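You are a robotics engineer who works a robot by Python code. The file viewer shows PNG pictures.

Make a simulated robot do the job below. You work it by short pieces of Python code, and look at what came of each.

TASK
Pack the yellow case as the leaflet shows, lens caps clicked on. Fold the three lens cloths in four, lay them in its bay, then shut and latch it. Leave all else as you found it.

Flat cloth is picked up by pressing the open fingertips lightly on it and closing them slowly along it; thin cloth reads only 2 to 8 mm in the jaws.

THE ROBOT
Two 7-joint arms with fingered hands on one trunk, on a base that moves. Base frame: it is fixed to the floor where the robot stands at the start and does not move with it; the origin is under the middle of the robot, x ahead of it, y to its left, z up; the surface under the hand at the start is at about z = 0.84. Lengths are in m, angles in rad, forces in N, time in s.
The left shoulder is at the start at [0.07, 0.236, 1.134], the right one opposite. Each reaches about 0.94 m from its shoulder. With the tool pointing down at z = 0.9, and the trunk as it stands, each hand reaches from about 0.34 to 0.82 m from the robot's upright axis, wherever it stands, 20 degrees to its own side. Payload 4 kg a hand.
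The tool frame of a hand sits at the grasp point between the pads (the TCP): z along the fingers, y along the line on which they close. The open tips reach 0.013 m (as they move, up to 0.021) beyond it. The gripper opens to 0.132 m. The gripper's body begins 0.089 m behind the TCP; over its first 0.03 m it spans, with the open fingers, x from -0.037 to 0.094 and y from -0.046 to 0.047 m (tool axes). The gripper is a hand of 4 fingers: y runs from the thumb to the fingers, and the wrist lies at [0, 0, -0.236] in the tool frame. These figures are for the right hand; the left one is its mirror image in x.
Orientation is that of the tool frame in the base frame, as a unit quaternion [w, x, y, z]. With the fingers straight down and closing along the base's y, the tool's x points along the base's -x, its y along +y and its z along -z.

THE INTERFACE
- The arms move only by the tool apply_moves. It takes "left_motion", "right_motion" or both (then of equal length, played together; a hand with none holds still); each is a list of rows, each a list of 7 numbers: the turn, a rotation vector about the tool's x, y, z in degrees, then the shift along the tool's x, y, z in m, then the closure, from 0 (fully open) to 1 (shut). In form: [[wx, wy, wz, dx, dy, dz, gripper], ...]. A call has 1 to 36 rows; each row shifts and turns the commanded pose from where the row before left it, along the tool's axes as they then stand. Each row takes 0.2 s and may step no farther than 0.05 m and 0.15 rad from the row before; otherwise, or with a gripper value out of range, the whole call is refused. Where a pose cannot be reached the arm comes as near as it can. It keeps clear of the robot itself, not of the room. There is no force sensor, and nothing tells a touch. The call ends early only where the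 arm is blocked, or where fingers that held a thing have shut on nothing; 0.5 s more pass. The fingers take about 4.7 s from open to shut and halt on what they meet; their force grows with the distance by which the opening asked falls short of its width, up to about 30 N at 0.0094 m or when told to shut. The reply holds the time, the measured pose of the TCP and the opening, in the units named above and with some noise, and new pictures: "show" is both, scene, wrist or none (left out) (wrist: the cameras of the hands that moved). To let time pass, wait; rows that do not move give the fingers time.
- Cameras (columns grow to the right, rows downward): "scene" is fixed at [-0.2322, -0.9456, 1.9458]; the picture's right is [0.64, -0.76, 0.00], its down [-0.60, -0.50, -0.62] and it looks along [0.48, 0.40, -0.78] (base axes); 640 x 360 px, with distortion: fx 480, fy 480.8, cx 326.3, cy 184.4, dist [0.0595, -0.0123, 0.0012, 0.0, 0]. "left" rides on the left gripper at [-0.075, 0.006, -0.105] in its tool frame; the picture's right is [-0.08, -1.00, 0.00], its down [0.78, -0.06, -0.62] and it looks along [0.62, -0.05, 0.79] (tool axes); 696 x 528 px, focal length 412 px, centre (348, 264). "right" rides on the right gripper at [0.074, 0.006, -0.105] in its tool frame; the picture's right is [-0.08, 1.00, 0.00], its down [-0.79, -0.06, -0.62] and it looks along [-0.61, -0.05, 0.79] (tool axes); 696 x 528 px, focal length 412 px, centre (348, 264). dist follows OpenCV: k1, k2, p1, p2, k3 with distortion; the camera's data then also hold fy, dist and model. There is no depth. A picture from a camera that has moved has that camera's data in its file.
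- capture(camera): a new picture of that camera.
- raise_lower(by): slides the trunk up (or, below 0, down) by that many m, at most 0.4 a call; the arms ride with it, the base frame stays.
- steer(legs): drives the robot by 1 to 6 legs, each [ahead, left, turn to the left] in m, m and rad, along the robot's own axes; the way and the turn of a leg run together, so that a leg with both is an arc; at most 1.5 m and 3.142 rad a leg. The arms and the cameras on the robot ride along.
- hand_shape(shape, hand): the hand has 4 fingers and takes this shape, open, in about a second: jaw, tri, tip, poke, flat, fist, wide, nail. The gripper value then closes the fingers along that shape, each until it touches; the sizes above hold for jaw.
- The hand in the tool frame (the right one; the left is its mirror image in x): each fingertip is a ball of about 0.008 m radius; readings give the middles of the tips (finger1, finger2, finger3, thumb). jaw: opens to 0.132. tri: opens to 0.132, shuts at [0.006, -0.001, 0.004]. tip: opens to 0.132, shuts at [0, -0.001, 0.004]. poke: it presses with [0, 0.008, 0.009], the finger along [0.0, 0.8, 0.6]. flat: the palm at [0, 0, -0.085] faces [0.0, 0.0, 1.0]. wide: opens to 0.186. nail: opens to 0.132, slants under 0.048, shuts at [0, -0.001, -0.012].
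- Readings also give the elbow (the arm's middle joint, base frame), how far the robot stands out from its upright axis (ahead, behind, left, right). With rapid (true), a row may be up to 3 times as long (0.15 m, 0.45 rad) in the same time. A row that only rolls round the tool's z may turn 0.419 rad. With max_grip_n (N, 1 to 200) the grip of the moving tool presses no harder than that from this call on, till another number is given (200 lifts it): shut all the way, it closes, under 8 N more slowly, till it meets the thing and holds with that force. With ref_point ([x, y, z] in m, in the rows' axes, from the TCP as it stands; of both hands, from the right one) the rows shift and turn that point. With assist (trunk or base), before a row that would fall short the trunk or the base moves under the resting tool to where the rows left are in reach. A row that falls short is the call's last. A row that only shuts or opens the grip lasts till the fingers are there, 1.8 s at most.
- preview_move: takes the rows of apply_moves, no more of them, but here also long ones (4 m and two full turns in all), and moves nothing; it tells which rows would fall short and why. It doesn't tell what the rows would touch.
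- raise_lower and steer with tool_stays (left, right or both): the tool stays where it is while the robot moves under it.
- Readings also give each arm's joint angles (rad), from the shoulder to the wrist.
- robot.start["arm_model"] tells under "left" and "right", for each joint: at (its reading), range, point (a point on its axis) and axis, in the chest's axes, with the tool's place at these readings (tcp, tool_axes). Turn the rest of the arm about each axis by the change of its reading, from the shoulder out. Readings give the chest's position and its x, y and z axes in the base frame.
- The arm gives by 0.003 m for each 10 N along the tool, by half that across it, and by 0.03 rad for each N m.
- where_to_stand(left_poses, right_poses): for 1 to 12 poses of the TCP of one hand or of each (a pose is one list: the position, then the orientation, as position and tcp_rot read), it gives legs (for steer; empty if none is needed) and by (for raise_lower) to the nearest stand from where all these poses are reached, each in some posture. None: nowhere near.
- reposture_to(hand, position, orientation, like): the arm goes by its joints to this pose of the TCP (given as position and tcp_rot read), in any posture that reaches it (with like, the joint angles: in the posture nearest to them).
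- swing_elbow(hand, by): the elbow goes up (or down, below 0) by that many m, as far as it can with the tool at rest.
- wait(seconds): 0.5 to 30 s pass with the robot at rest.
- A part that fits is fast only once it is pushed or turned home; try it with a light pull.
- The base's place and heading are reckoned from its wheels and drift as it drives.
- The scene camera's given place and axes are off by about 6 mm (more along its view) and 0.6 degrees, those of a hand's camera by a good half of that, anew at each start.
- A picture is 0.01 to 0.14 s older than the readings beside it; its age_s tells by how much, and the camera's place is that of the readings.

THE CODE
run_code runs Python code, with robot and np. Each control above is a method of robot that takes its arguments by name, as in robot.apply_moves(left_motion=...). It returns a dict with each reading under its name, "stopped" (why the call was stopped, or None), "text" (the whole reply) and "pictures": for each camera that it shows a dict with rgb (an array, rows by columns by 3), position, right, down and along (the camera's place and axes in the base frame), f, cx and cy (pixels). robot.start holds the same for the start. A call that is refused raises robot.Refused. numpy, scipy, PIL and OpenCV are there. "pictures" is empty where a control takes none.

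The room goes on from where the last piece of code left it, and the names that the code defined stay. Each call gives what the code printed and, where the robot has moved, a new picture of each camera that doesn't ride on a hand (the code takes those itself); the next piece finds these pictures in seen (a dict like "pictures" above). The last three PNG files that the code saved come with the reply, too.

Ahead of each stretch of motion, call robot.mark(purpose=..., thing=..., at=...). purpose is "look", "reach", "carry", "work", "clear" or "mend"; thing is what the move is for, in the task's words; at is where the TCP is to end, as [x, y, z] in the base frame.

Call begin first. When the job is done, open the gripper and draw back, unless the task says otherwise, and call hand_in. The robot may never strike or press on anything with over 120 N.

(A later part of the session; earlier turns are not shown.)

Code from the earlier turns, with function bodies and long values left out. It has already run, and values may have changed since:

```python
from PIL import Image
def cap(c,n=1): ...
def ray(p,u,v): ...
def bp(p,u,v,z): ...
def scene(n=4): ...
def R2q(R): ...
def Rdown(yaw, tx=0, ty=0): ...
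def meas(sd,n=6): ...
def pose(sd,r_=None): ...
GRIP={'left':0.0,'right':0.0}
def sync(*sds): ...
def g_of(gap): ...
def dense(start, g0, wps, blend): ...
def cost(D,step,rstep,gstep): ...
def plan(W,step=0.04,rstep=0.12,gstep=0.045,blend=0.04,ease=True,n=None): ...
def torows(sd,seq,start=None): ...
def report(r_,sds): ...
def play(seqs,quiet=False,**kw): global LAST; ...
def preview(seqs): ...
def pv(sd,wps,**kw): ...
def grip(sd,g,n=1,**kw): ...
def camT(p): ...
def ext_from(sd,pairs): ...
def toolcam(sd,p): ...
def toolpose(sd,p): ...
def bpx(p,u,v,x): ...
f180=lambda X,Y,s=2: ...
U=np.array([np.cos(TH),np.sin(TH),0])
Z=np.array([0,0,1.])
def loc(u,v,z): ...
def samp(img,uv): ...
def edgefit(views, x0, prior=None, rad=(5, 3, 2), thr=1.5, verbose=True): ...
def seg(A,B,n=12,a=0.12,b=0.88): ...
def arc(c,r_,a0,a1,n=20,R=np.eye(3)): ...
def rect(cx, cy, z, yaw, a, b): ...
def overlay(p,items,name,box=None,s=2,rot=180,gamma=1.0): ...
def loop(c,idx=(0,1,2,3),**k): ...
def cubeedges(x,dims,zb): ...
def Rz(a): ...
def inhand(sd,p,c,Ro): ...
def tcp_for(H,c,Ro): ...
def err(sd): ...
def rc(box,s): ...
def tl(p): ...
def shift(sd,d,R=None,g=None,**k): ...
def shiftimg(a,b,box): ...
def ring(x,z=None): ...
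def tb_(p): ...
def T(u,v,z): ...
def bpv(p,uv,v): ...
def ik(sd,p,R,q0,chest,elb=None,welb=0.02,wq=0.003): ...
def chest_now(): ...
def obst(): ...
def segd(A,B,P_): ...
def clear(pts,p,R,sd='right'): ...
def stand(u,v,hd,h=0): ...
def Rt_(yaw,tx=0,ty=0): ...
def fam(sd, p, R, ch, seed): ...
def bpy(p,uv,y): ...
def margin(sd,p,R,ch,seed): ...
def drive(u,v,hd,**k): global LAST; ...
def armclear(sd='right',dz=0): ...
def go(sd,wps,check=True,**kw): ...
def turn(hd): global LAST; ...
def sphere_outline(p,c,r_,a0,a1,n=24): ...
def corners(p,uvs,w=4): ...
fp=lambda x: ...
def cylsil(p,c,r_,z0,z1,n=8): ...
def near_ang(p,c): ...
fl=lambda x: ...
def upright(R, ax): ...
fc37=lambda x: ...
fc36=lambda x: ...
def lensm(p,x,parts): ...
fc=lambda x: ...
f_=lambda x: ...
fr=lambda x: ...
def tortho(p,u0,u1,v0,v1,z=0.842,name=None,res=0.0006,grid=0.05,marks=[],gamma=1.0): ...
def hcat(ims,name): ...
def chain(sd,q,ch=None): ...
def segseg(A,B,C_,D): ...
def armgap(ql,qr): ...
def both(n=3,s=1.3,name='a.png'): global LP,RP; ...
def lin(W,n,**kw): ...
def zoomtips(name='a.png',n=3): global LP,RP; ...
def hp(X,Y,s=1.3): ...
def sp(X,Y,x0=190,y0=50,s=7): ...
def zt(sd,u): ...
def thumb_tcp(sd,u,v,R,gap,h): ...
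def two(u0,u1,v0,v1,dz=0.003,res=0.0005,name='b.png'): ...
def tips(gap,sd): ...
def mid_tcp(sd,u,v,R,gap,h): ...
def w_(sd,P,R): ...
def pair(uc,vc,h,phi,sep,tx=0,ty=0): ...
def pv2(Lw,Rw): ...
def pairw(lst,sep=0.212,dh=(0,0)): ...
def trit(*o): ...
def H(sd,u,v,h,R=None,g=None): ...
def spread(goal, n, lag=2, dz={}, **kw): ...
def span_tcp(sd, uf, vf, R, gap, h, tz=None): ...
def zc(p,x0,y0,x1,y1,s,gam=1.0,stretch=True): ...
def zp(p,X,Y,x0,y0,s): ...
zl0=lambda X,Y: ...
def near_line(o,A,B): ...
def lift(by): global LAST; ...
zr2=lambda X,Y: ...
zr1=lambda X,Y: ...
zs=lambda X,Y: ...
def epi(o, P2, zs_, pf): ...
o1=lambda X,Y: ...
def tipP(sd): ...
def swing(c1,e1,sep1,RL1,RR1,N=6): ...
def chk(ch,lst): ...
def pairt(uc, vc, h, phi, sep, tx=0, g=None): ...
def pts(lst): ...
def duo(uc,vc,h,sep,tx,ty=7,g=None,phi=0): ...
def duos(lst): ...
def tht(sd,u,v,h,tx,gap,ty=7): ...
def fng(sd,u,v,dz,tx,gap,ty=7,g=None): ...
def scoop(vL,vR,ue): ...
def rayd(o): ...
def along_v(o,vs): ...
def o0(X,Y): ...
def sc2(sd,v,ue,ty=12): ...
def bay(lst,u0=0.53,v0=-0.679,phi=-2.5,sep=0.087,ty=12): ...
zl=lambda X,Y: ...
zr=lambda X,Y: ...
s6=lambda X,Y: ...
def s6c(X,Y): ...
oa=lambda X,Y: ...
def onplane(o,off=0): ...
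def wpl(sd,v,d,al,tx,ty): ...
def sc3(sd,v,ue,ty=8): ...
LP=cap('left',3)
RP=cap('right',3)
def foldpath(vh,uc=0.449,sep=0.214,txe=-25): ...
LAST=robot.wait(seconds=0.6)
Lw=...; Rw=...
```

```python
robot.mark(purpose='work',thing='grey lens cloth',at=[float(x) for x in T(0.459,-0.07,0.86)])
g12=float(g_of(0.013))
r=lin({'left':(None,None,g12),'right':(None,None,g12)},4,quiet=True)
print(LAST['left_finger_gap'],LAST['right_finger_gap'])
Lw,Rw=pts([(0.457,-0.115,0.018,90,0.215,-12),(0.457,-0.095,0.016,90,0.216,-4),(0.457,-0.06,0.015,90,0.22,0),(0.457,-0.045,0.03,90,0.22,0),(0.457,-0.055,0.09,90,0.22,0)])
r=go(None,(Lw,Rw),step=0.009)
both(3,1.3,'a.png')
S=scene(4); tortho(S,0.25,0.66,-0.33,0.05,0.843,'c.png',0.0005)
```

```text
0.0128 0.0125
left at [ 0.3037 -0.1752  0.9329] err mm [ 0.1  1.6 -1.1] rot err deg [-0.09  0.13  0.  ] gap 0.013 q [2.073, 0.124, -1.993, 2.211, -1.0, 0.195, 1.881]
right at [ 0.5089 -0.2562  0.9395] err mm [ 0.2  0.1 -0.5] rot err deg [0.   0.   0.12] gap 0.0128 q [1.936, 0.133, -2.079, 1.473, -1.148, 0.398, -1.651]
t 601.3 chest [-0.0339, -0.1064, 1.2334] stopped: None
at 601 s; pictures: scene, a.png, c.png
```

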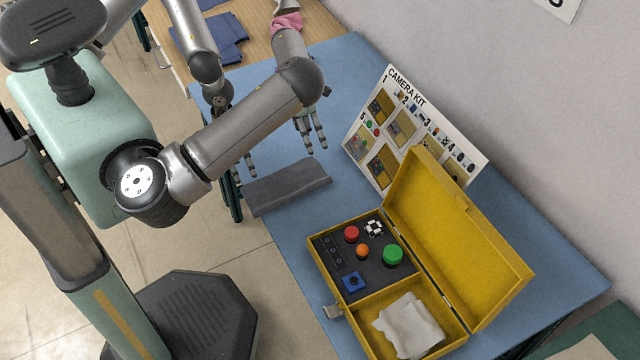

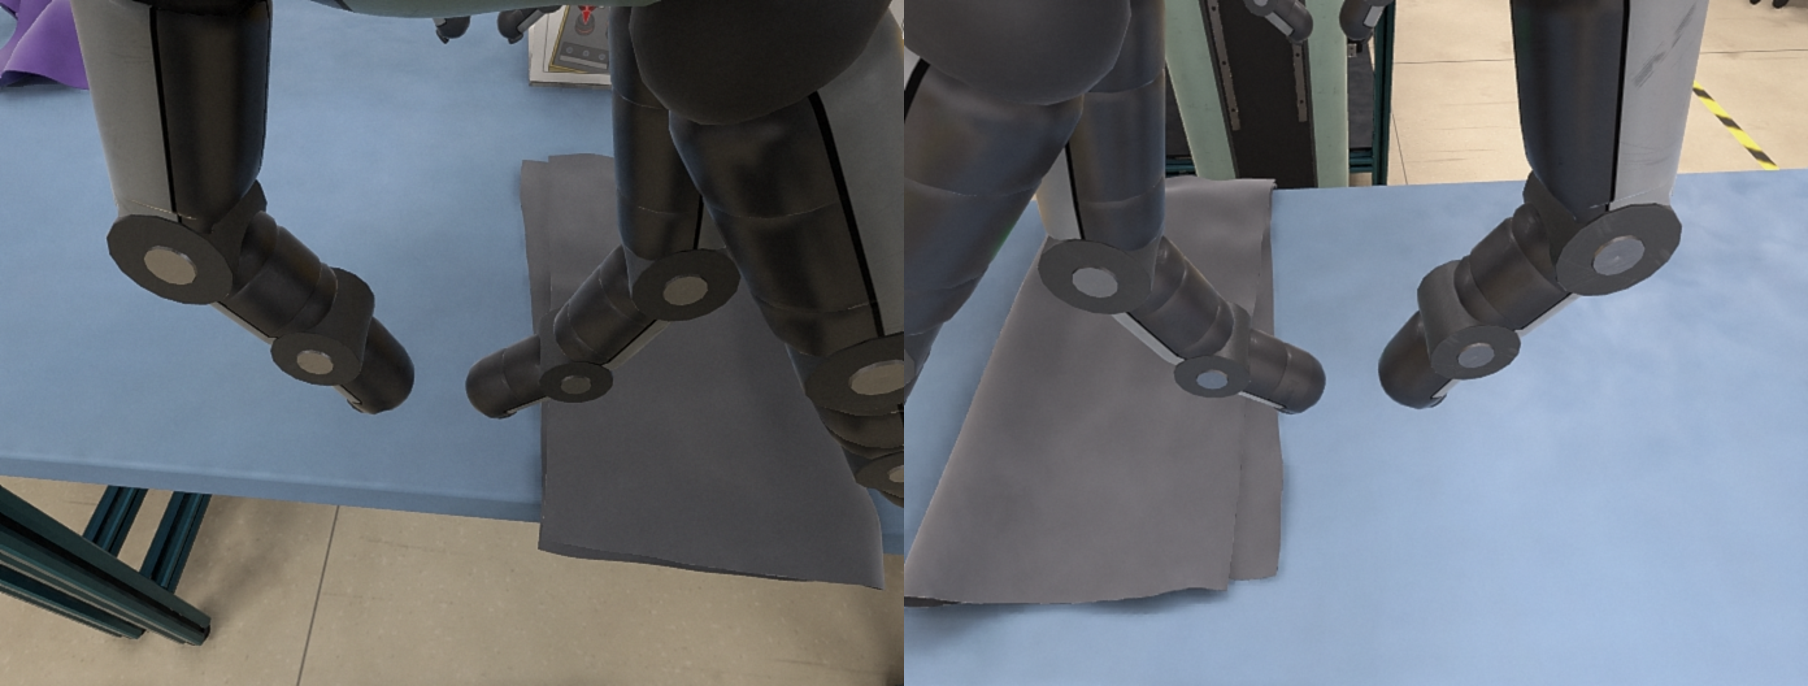

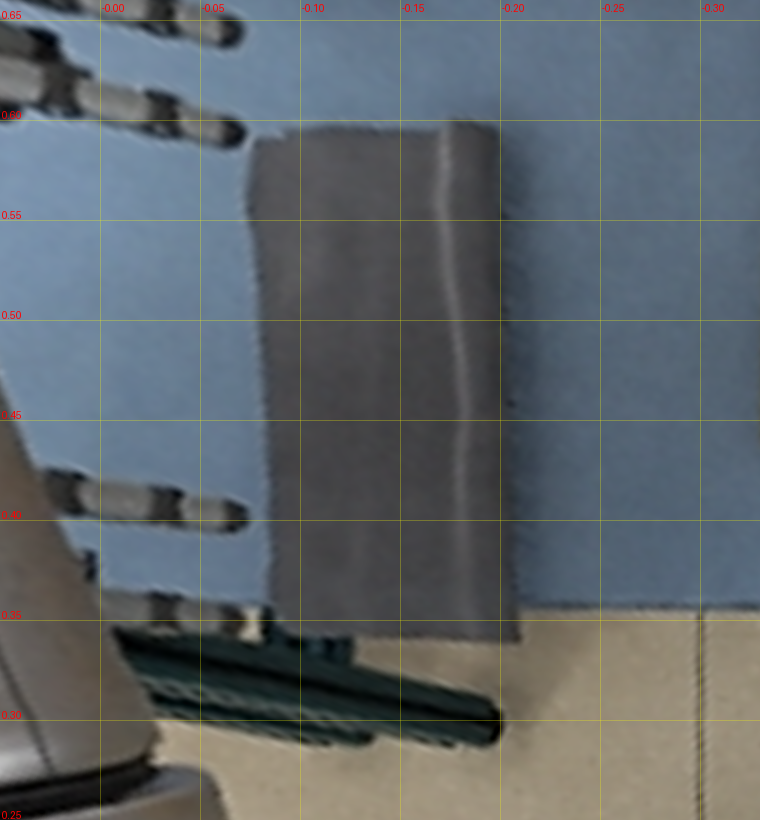

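```python
robot.mark(purpose='reach',thing='grey lens cloth',at=[float(x) for x in T(0.35,-0.148,0.88)])
Lw,Rw=duos([(0.48,-0.045,0.11,0.17,10,4,None,50),(0.495,-0.035,0.10,0.11,25,10,None,9)])
r=go(None,(Lw,Rw),step=0.035,rstep=0.15,quiet=True)
for sd in ('left','right'):
    LAST=robot.hand_shape(shape='jaw',hand=sd); GRIP[sd]=0
r=drive(-0.142,-0.148,0)
both(3,1.3,'a.png')
two(0.30,0.62,-0.28,-0.03,0.003,0.0004,'b.png')
```

```text
leg [-0.1489 -0.0239] -0.15600980142279788 now [-0.1485 -0.1484  0.    ] -0.17132575837970507 None
left [ 0.3533 -0.0922  0.9367] [2.087, 0.379, -2.206, 2.22, -0.853, -0.323, 0.154]
right [ 0.3538 -0.2025  0.9427] [1.829, 0.508, -1.878, 2.201, -1.154, -0.377, 0.073]
at 608 s; pictures: scene, a.png, b.png
```

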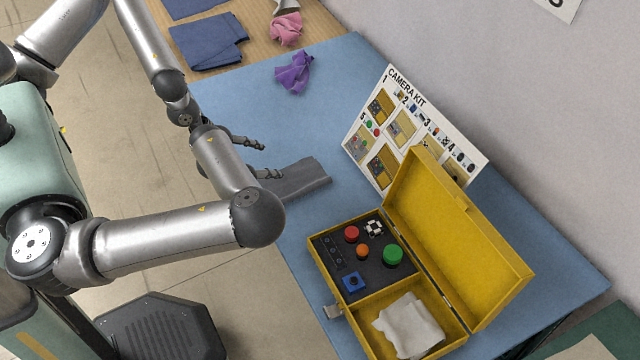

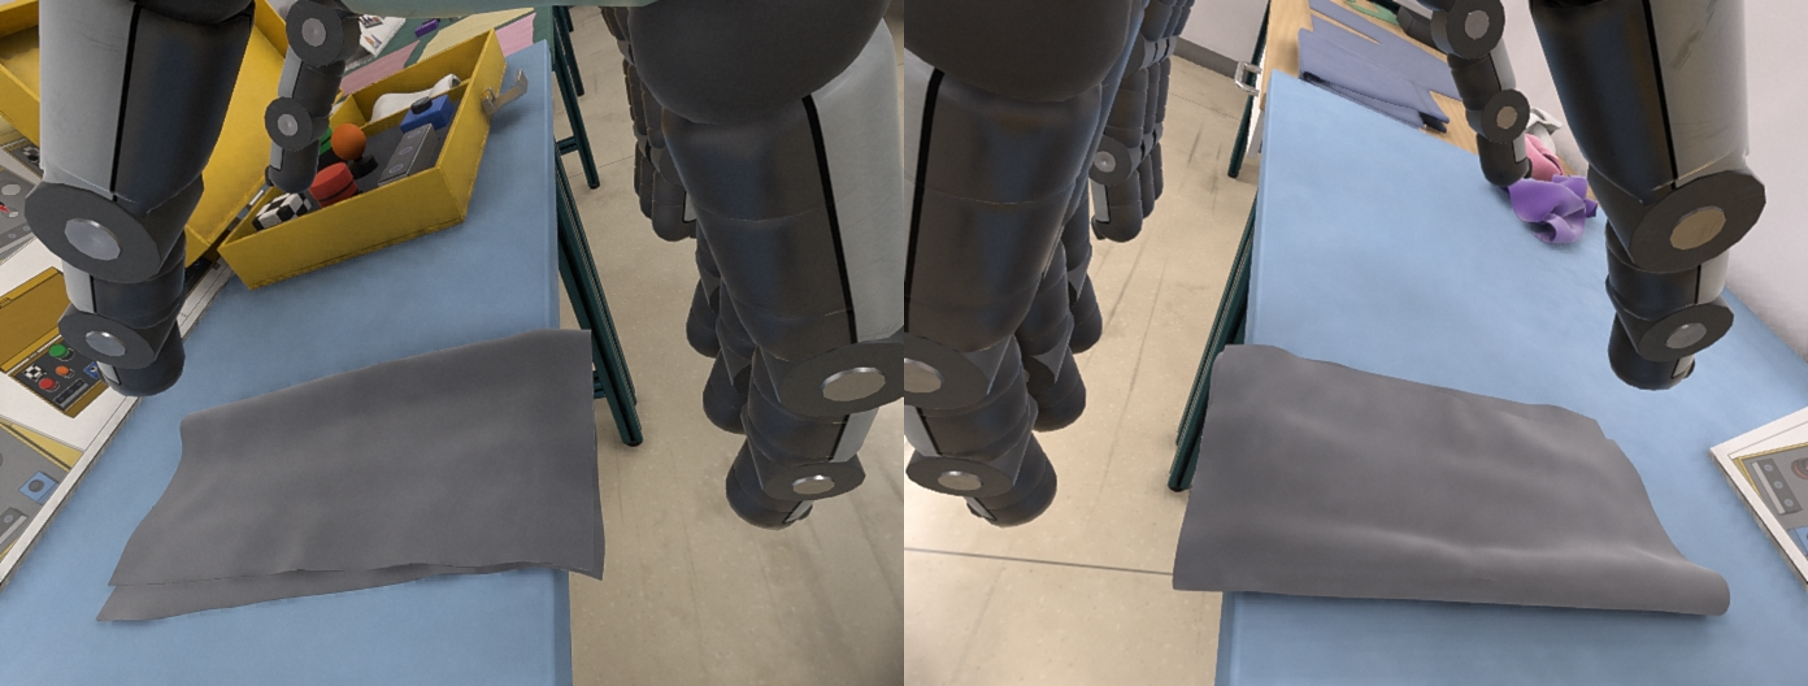

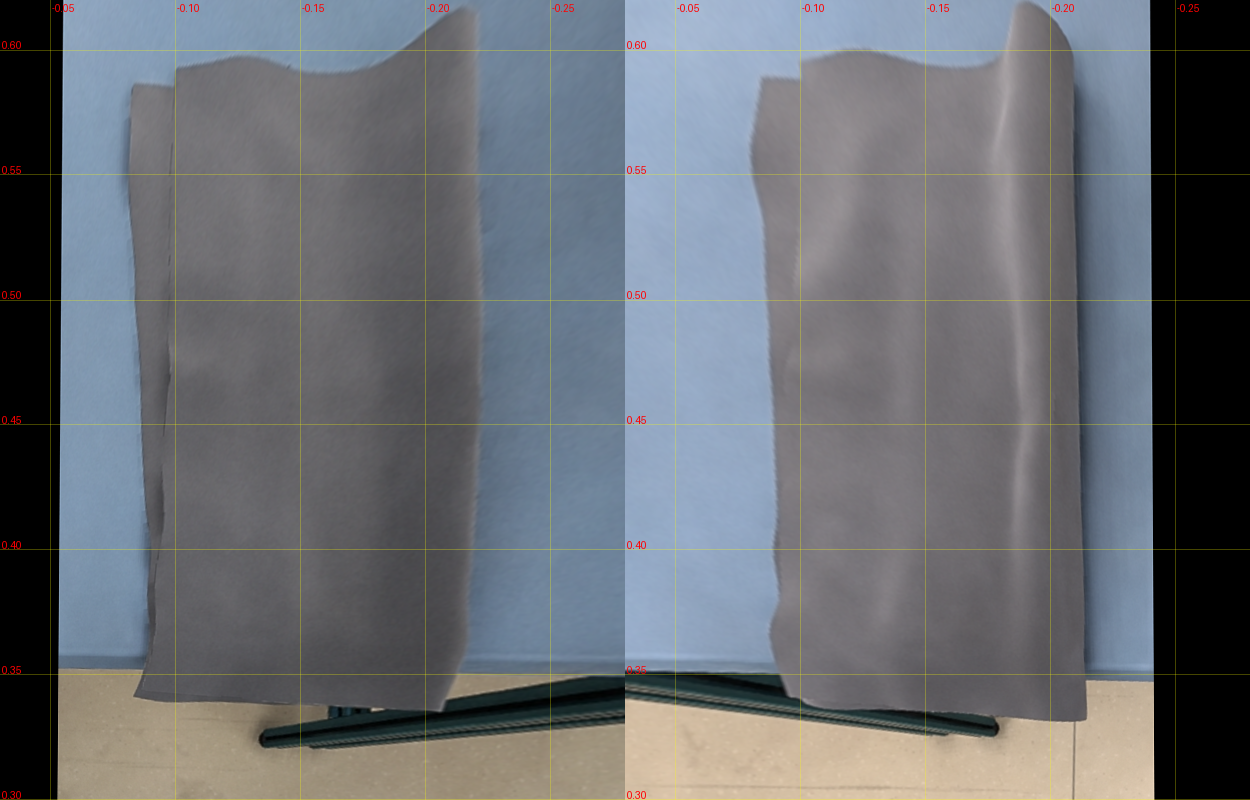

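```python
robot.mark(purpose='reach',thing='grey lens cloth',at=[float(x) for x in T(0.345,-0.152,0.83)])
Lw=[tht('left',0.385,-0.105,0.03,38,0.08,11),tht('left',0.385,-0.105,0.0005,40,0.075,11)]
Rw=[tht('right',0.383,-0.197,0.03,38,0.08,11),tht('right',0.383,-0.197,0.0005,40,0.075,11)]
r=go(None,(Lw,Rw),step=0.02,gstep=0.05,quiet=True)
r=lin({'left':tht('left',0.372,-0.105,0.0005,40,0.075,11),'right':tht('right',0.373,-0.197,0.0005,40,0.075,11)},4,quiet=True)
r=go(None,([fng('left',0.305,-0.107,-0.040,47,0.078,11)],[fng('right',0.302,-0.197,-0.040,47,0.078,11)]),step=0.008)
both(3,1.3,'a.png')
```

```text
left at [ 0.2747 -0.2165  0.8352] err mm [ 0.9 -0.2 -0.3] rot err deg [ 0.02  0.17 -0.01] gap 0.0768 q [1.543, 0.284, -2.183, 2.19, -1.098, -1.215, 0.279]
right at [ 0.2349 -0.3085  0.8419] err mm [-0.4 -1.3  0.4] rot err deg [-0.06 -0.07 -0.36] gap 0.0766 q [1.477, 0.389, -2.093, 2.227, -1.1, -1.248, 0.147]
t 614.6 chest [-0.1846, -0.0867, 1.2339] stopped: None
at 615 s; pictures: scene, a.png
```

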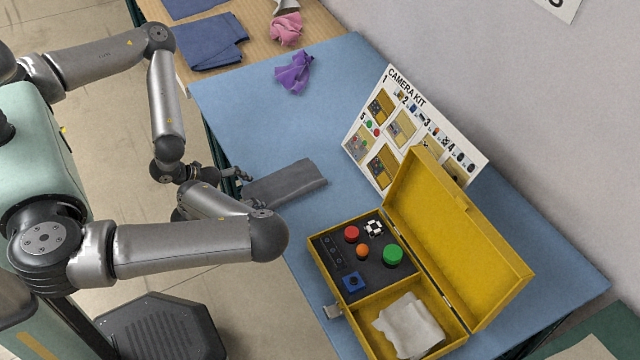

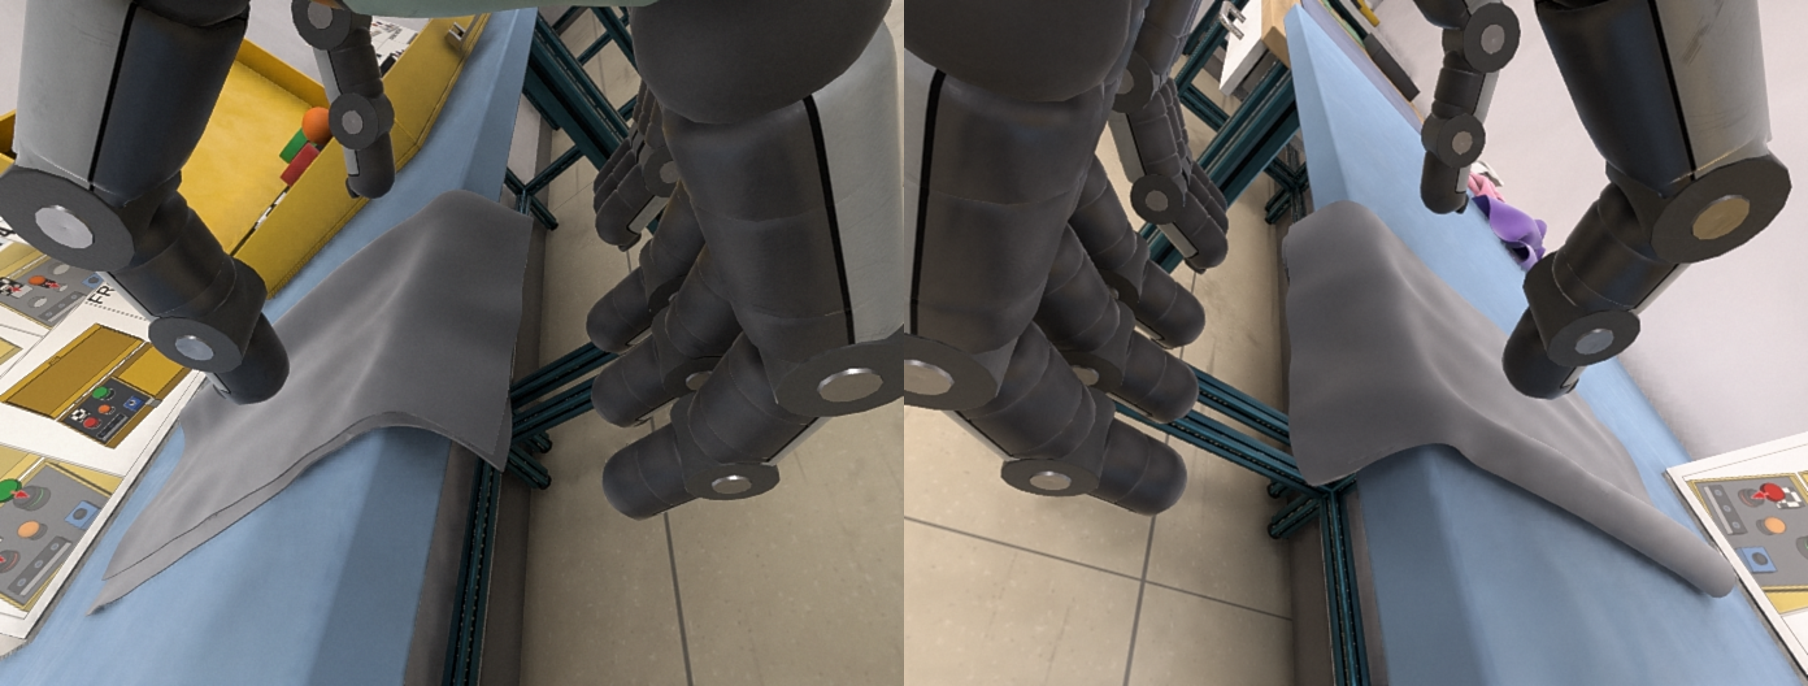

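```python
print('Lc',trit(hp(503,471),hp(1287,228)))
print('Rc',trit(hp(1312,484),hp(532,216)))
print(along_v(hp(503,471),[-0.083,-0.087,-0.091]),along_v(hp(1312,484),[-0.216,-0.212,-0.208]))
print('edge L',[np.round(tb_(bp(*hp(X,Y),0.838)),4) for X,Y in [(362,480),(315,650)]],'R',[np.round(tb_(bp(*hp(X,Y),0.844)),4) for X,Y in [(1436,480),(1480,650)]])
print('under L',[np.round(tb_(bp(*hp(X,Y),0.810)),4) for X,Y in [(440,480),(409,650)]],'R',[np.round(tb_(bp(*hp(X,Y),0.816)),4) for X,Y in [(1360,500),(1384,650)]])
```

```text
Lc (array([ 0.3393, -0.0883,  0.812 ]), array([0.0019, 0.0019]))
Rc (array([ 0.3387, -0.2164,  0.8112]), array([0.0028, 0.0028]))
[[0.333, -0.083, 0.816], [0.337, -0.087, 0.812], [0.341, -0.091, 0.808]] [[0.341, -0.216, 0.813], [0.345, -0.212, 0.809], [0.35, -0.208, 0.804]]
edge L [array([ 0.3543, -0.0761,  0.838 ]), array([ 0.3516, -0.0407,  0.838 ])] R [array([ 0.3475, -0.2302,  0.844 ]), array([ 0.3451, -0.2649,  0.844 ])]
under L [array([ 0.3631, -0.0957,  0.81  ]), array([ 0.3623, -0.0517,  0.81  ])] R [array([ 0.3552, -0.2175,  0.816 ]), array([ 0.3546, -0.2543,  0.816 ])]
at 615 s; pictures: none, as the robot has not moved
```

```python
robot.mark(purpose='reach',thing='grey lens cloth',at=[float(x) for x in T(0.345,-0.152,0.852)])
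def sc4(sd,v,ue,d0=0.0,ty=11):
    return [fng(sd,ue+du,v,dz,tx,g,ty) for du,dz,tx,g in [(-0.035,-0.050,49,0.082),(-0.002+d0,-0.050,51,0.082),(-0.002+d0,-0.041,51,0.078),(-0.013,-0.028,50,0.062),(-0.016,-0.012,47,0.044),(-0.015,0.0,44,0.026)]]
r=go(None,(sc4('left',-0.107,0.357),sc4('right',-0.198,0.351,0.005)),step=0.010)
LP=cap('left',3);RP=cap('right',3)
a=zc(LP,230,140,530,420,3,0.7); b=zc(RP,166,140,466,420,3,0.7); hcat([a,b],'a.png')
```

```text
left at [ 0.2922 -0.2251  0.8561] err mm [0.3 0.4 0.1] rot err deg [ 0.39 -0.02 -0.02] gap 0.0296 q [1.681, 0.29, -2.21, 2.196, -0.981, -1.052, 0.216]
right at [ 0.2513 -0.3129  0.8624] err mm [-0.4 -0.4  0.4] rot err deg [0.22 0.38 0.  ] gap 0.0304 q [1.6, 0.375, -2.096, 2.229, -1.1, -1.08, 0.188]
t 618.3 chest [-0.1844, -0.0867, 1.2334] stopped: None
at 618 s; pictures: scene, a.png
```

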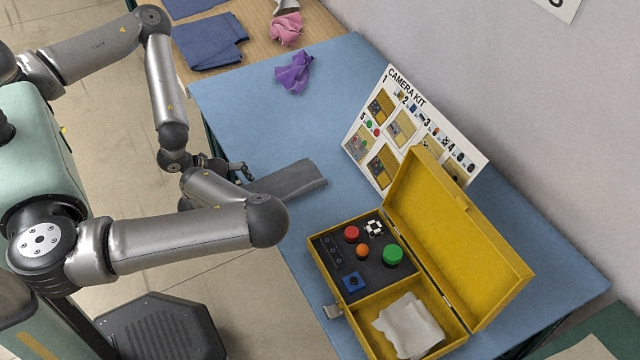

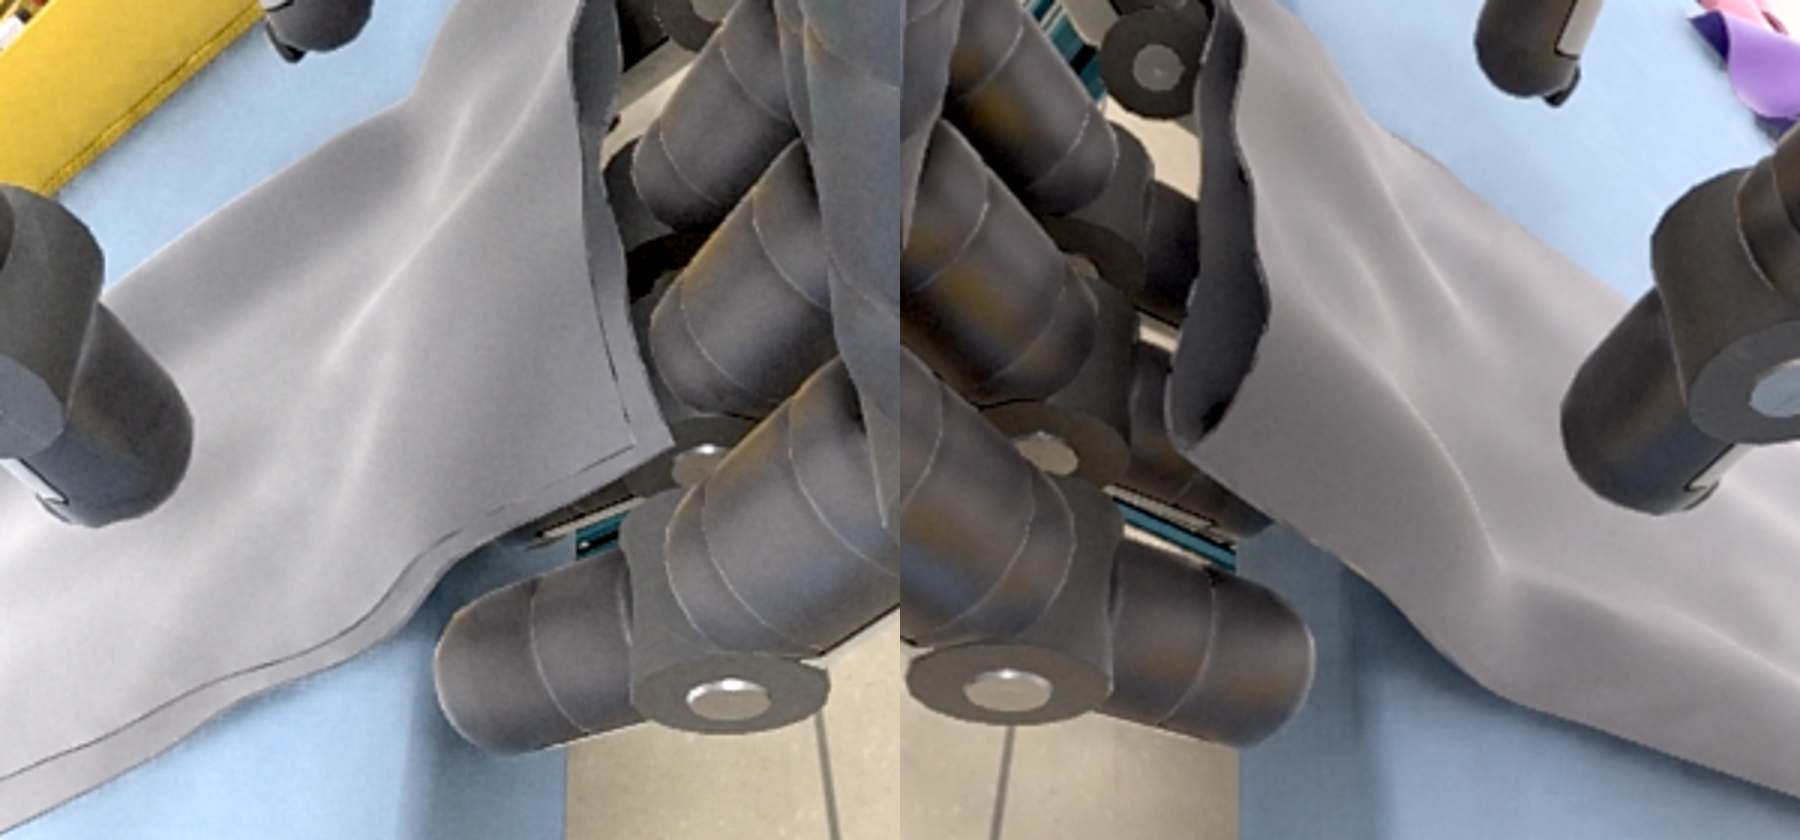

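```python
r=lin({'left':fng('left',0.343,-0.107,0.003,44,0.012,11),'right':fng('right',0.337,-0.198,0.002,44,0.012,11)},3,quiet=True,max_grip_n=10)
r=lin({'left':fng('left',0.343,-0.107,0.004,44,0.003,11,1.0),'right':fng('right',0.337,-0.198,0.003,44,0.003,11,1.0)},2,quiet=True,max_grip_n=10)
r=grip(['left','right'],1.0,2,max_grip_n=10)
robot.mark(purpose='carry',thing='grey lens cloth',at=[float(x) for x in T(0.47,-0.66,1.19)])
Lw,Rw=duos([(0.348,-0.152,0.05,0.090,36,11),(0.375,-0.155,0.15,0.090,26,11),(0.41,-0.175,0.26,0.090,20,11),(0.422,-0.24,0.35,0.090,20,11)])
r=go(None,(Lw,Rw),step=0.03)
both(2,1.0,'b.png')
```

```text
left at [ 0.2843 -0.2234  0.852 ] err mm [-0.5  0.2 -0.1] rot err deg [-0.02  0.1  -0.14] gap 0.0 q [1.662, 0.278, -2.203, 2.203, -1.019, -1.063, 0.255]
right at [ 0.2449 -0.309   0.858 ] err mm [-0.3  0.1  0.9] rot err deg [ 0.3   0.26 -0.03] gap 0.0 q [1.58, 0.36, -2.096, 2.232, -1.133, -1.101, 0.227]
t 621.8 chest [-0.1848, -0.0865, 1.2334] stopped: None
left at [ 0.3226 -0.3354  1.1884] err mm [-0.3 -1.   0.4] rot err deg [ 0.07 -0.09 -0.15] gap 0.0 q [2.318, 0.195, -1.812, 1.611, -1.192, 0.4, -0.052]
right at [ 0.2895 -0.4194  1.1949] err mm [-0.9 -1.1  0.9] rot err deg [ 0.14 -0.25 -0.04] gap 0.0 q [2.389, 0.649, -1.895, 1.841, -1.246, 0.41, -0.316]
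t 625.0 chest [-0.185, -0.0878, 1.2338] stopped: None
at 627 s; pictures: scene, b.png
```

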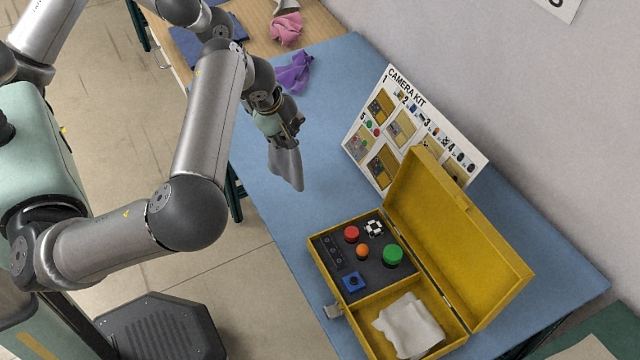

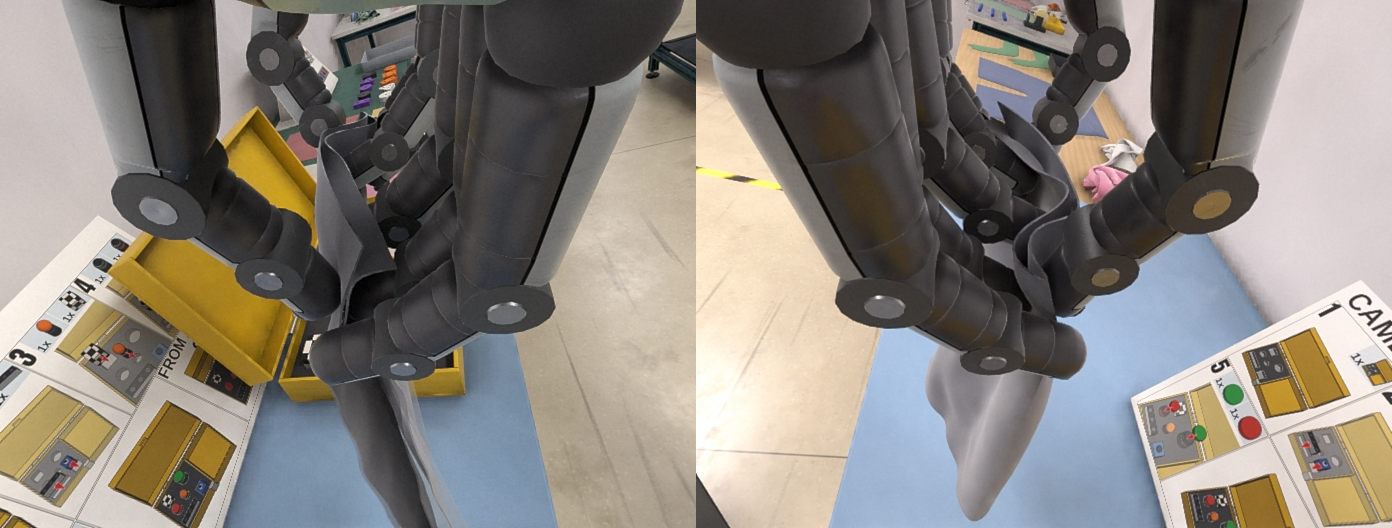

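```python
r=drive(-0.10,-0.572,0)
LAST=robot.wait(seconds=0.6)
both(3,1.3,'a.png')
two(0.35,0.72,-0.82,-0.52,0.044,0.0005,'b.png')
```

```text
leg [ 0.049  -0.4234] 0.002990198577202119 now [-0.0977 -0.5787  0.    ] 0.1151531391857068 None
left [ 0.4689 -0.6244  1.1882] [2.318, 0.197, -1.81, 1.613, -1.192, 0.398, -0.051]
right [ 0.4683 -0.7141  1.1952] [2.389, 0.649, -1.894, 1.843, -1.248, 0.41, -0.314]
at 631 s; pictures: scene, a.png, b.png
```

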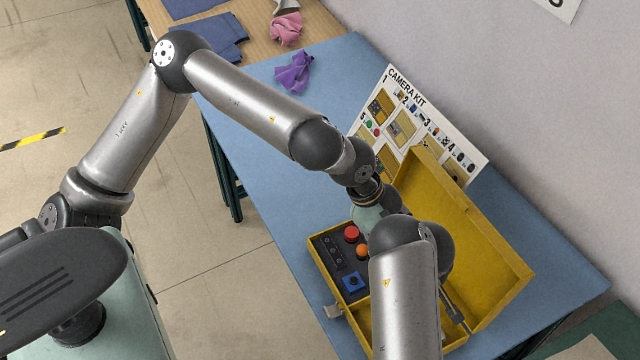

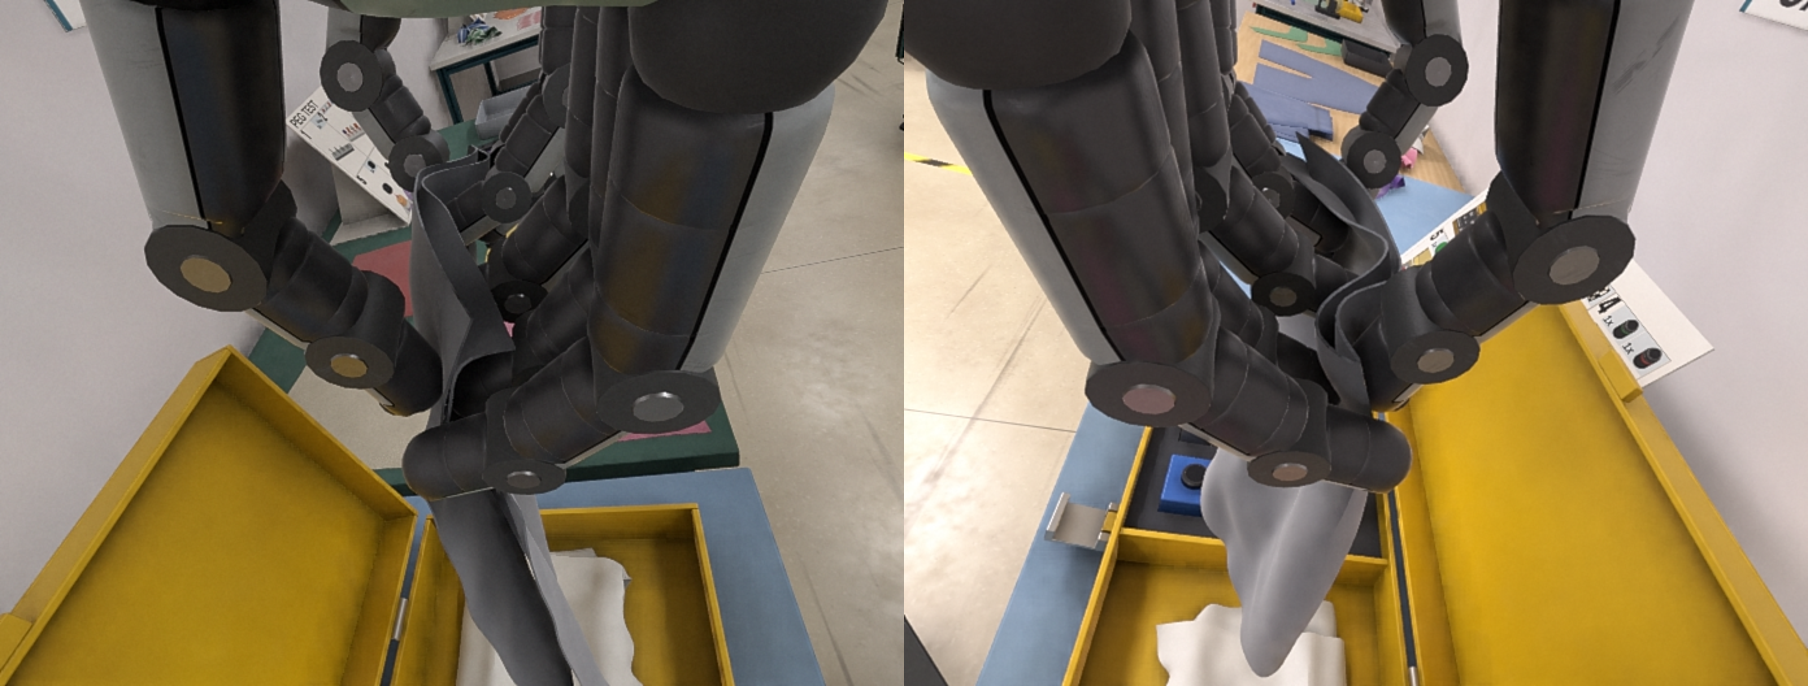

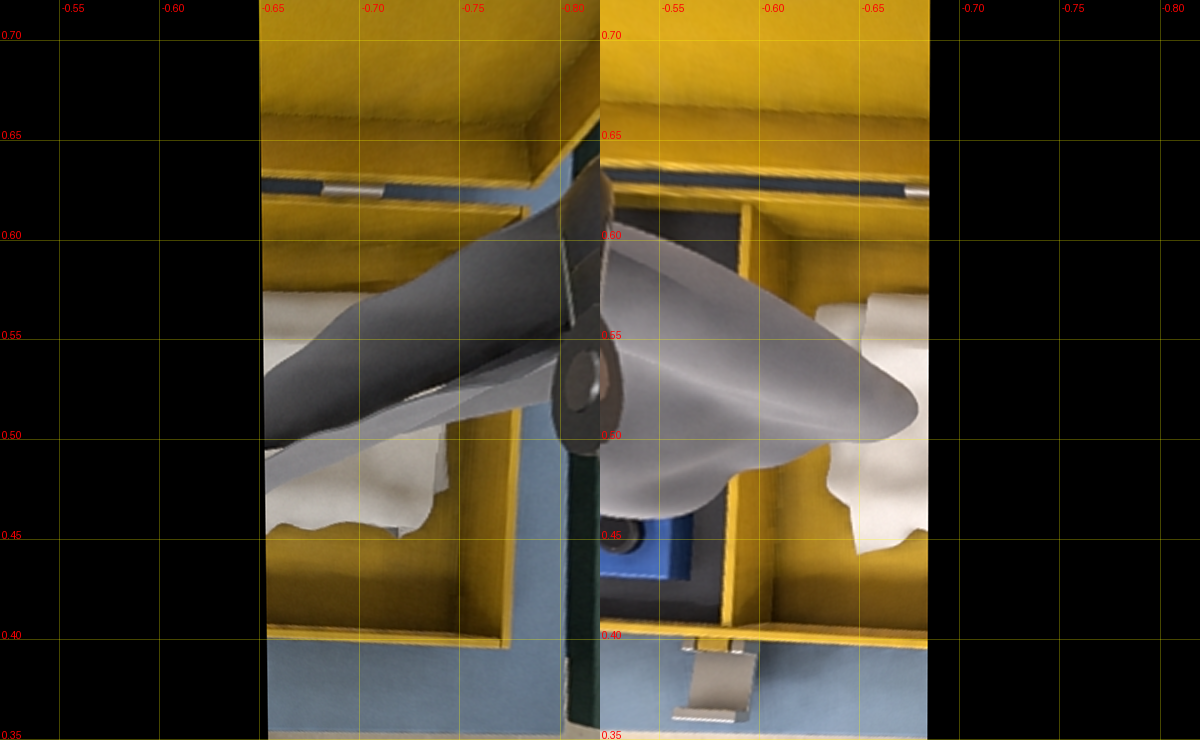

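```python
robot.mark(purpose='work',thing='grey lens cloth',at=[float(x) for x in T(0.61,-0.685,0.96)])
Lw,Rw=bay([(0.422,0.29,17),(0.428,0.255,15),(0.455,0.232,15),(0.525,0.203,17),(0.598,0.168,21),(0.611,0.122,24)],v0=-0.683,sep=0.090,ty=11)
r=go(None,(Lw,Rw),step=0.016)
both(3,1.3,'a.png')
S=scene(4); Image.fromarray(S['rgb']).crop((330,240,510,360)).resize((1260,840),Image.BICUBIC).save('b.png')
```

```text
left at [ 0.3399 -0.8185  0.9605] err mm [0.4 1.3 0.5] rot err deg [-0.12  0.22  0.13] gap 0.0 q [1.869, 0.012, -2.098, 1.197, -0.836, 0.138, -0.316]
right at [ 0.3037 -0.9018  0.9667] err mm [0.4 0.4 0.7] rot err deg [-0.1  -0.08 -0.2 ] gap 0.0 q [1.911, 0.536, -2.08, 1.515, -0.869, 0.044, -0.51]
t 637.0 chest [-0.2954, -0.505, 1.2337] stopped: None
at 637 s; pictures: scene, a.png, b.png
```

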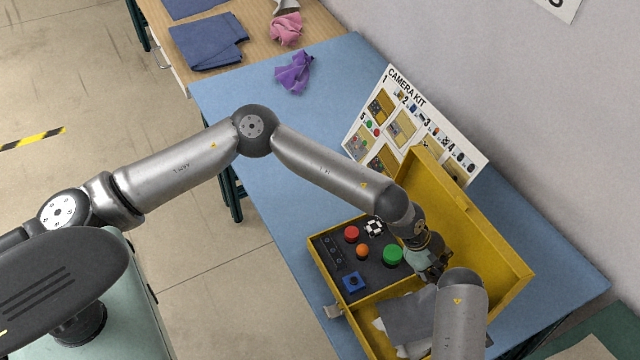

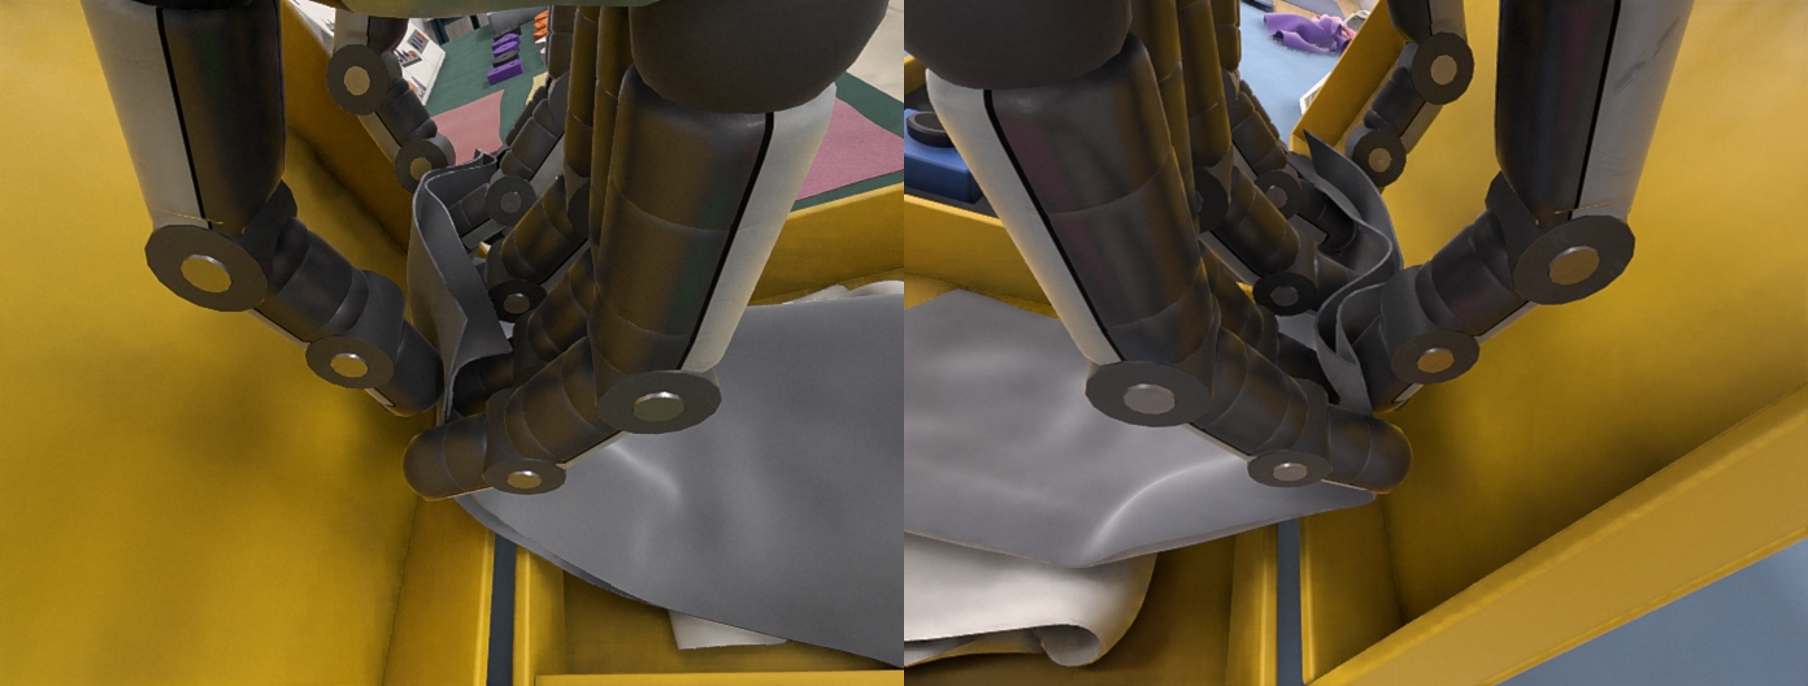

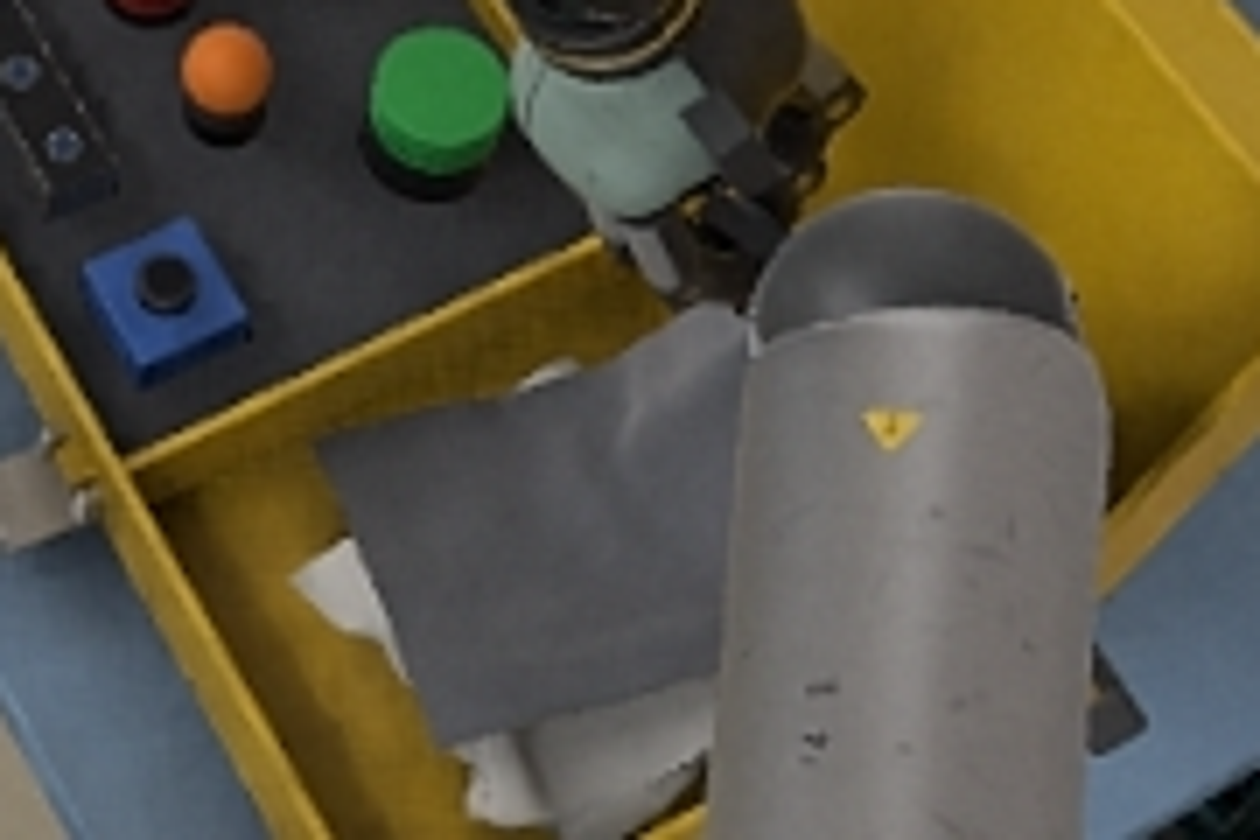

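```python
s7=lambda X,Y: sp(X,Y,330,240,7)
def sb(o,z):
    d=ray(*o); c=np.array(o[0]['position']); return tb_(c+d*(z-c[2])/d[2])
ref=sb(s7(125,468),0.887); print('div near (scene)',np.round(ref,4),' odometry ~ (0.409,-0.584)')
off=np.array([0.409,-0.584,0])-ref*[1,1,0]
for X,Y,z in [(315,440,0.852),(443,745,0.865),(620,362,0.87),(715,678,0.868),(290,578,0.85)]: print((X,Y),np.round(sb(s7(X,Y),z)+off,4))
print('R',[np.round(tb_(bp(*hp(X,Y),z)),4).tolist() for X,Y,z in [(960,290,0.853),(905,530,0.868),(1085,567,0.868)]])
print('L',[np.round(tb_(bp(*hp(X,Y),z)),4).tolist() for X,Y,z in [(900,667,0.855),(670,610,0.865),(900,294,0.862),(755,306,0.862)]])
```

```text
div near (scene) [ 0.421  -0.5731  0.887 ]  odometry ~ (0.409,-0.584)
(315, 440) [ 0.4825 -0.5941  0.852 ]
(443, 745) [ 0.4573 -0.7068  0.865 ]
(620, 362) [ 0.5861 -0.6268  0.87  ]
(715, 678) [ 0.5475 -0.7319  0.868 ]
(290, 578) [ 0.4485 -0.6312  0.85  ]
R [[0.4818, -0.6017, 0.853], [0.51, -0.7261, 0.868], [0.5586, -0.7349, 0.868]]
L [[0.5293, -0.6046, 0.855], [0.5808, -0.6199, 0.865], [0.4682, -0.7319, 0.862], [0.5161, -0.7462, 0.862]]
at 637 s; pictures: none, as the robot has not moved
```

```python
def bay2(lst,dd=0.012,**k):
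    # items: u,h,tx,ang (direction of the cloth leaving the hands: deg from straight down, + toward the hinge)
    Lw,Rw=bay([it[:3] for it in lst],**k); L2=[];R2=[]
    for it,l,r_ in zip(lst,Lw,Rw):
        a=np.radians(it[3]); t=np.sin(a)*U-np.cos(a)*Z
        L2.append((l[0]+t*dd/2,l[1],l[2])); R2.append((r_[0]-t*dd/2,r_[1],r_[2]))
    return L2,R2
robot.mark(purpose='mend',thing='grey lens cloth',at=[float(x) for x in T(0.61,-0.685,0.96)])
Lw,Rw=bay2([(0.56,0.17,20,0),(0.48,0.24,17,0),(0.428,0.275,15,0)],v0=-0.684,sep=0.089,ty=11)
r=go(None,(Lw,Rw),step=0.02,quiet=True)
LAST=robot.wait(seconds=0.8)
both(3,1.3,'a.png')
```

```text
at 642 s; pictures: scene, a.png
```

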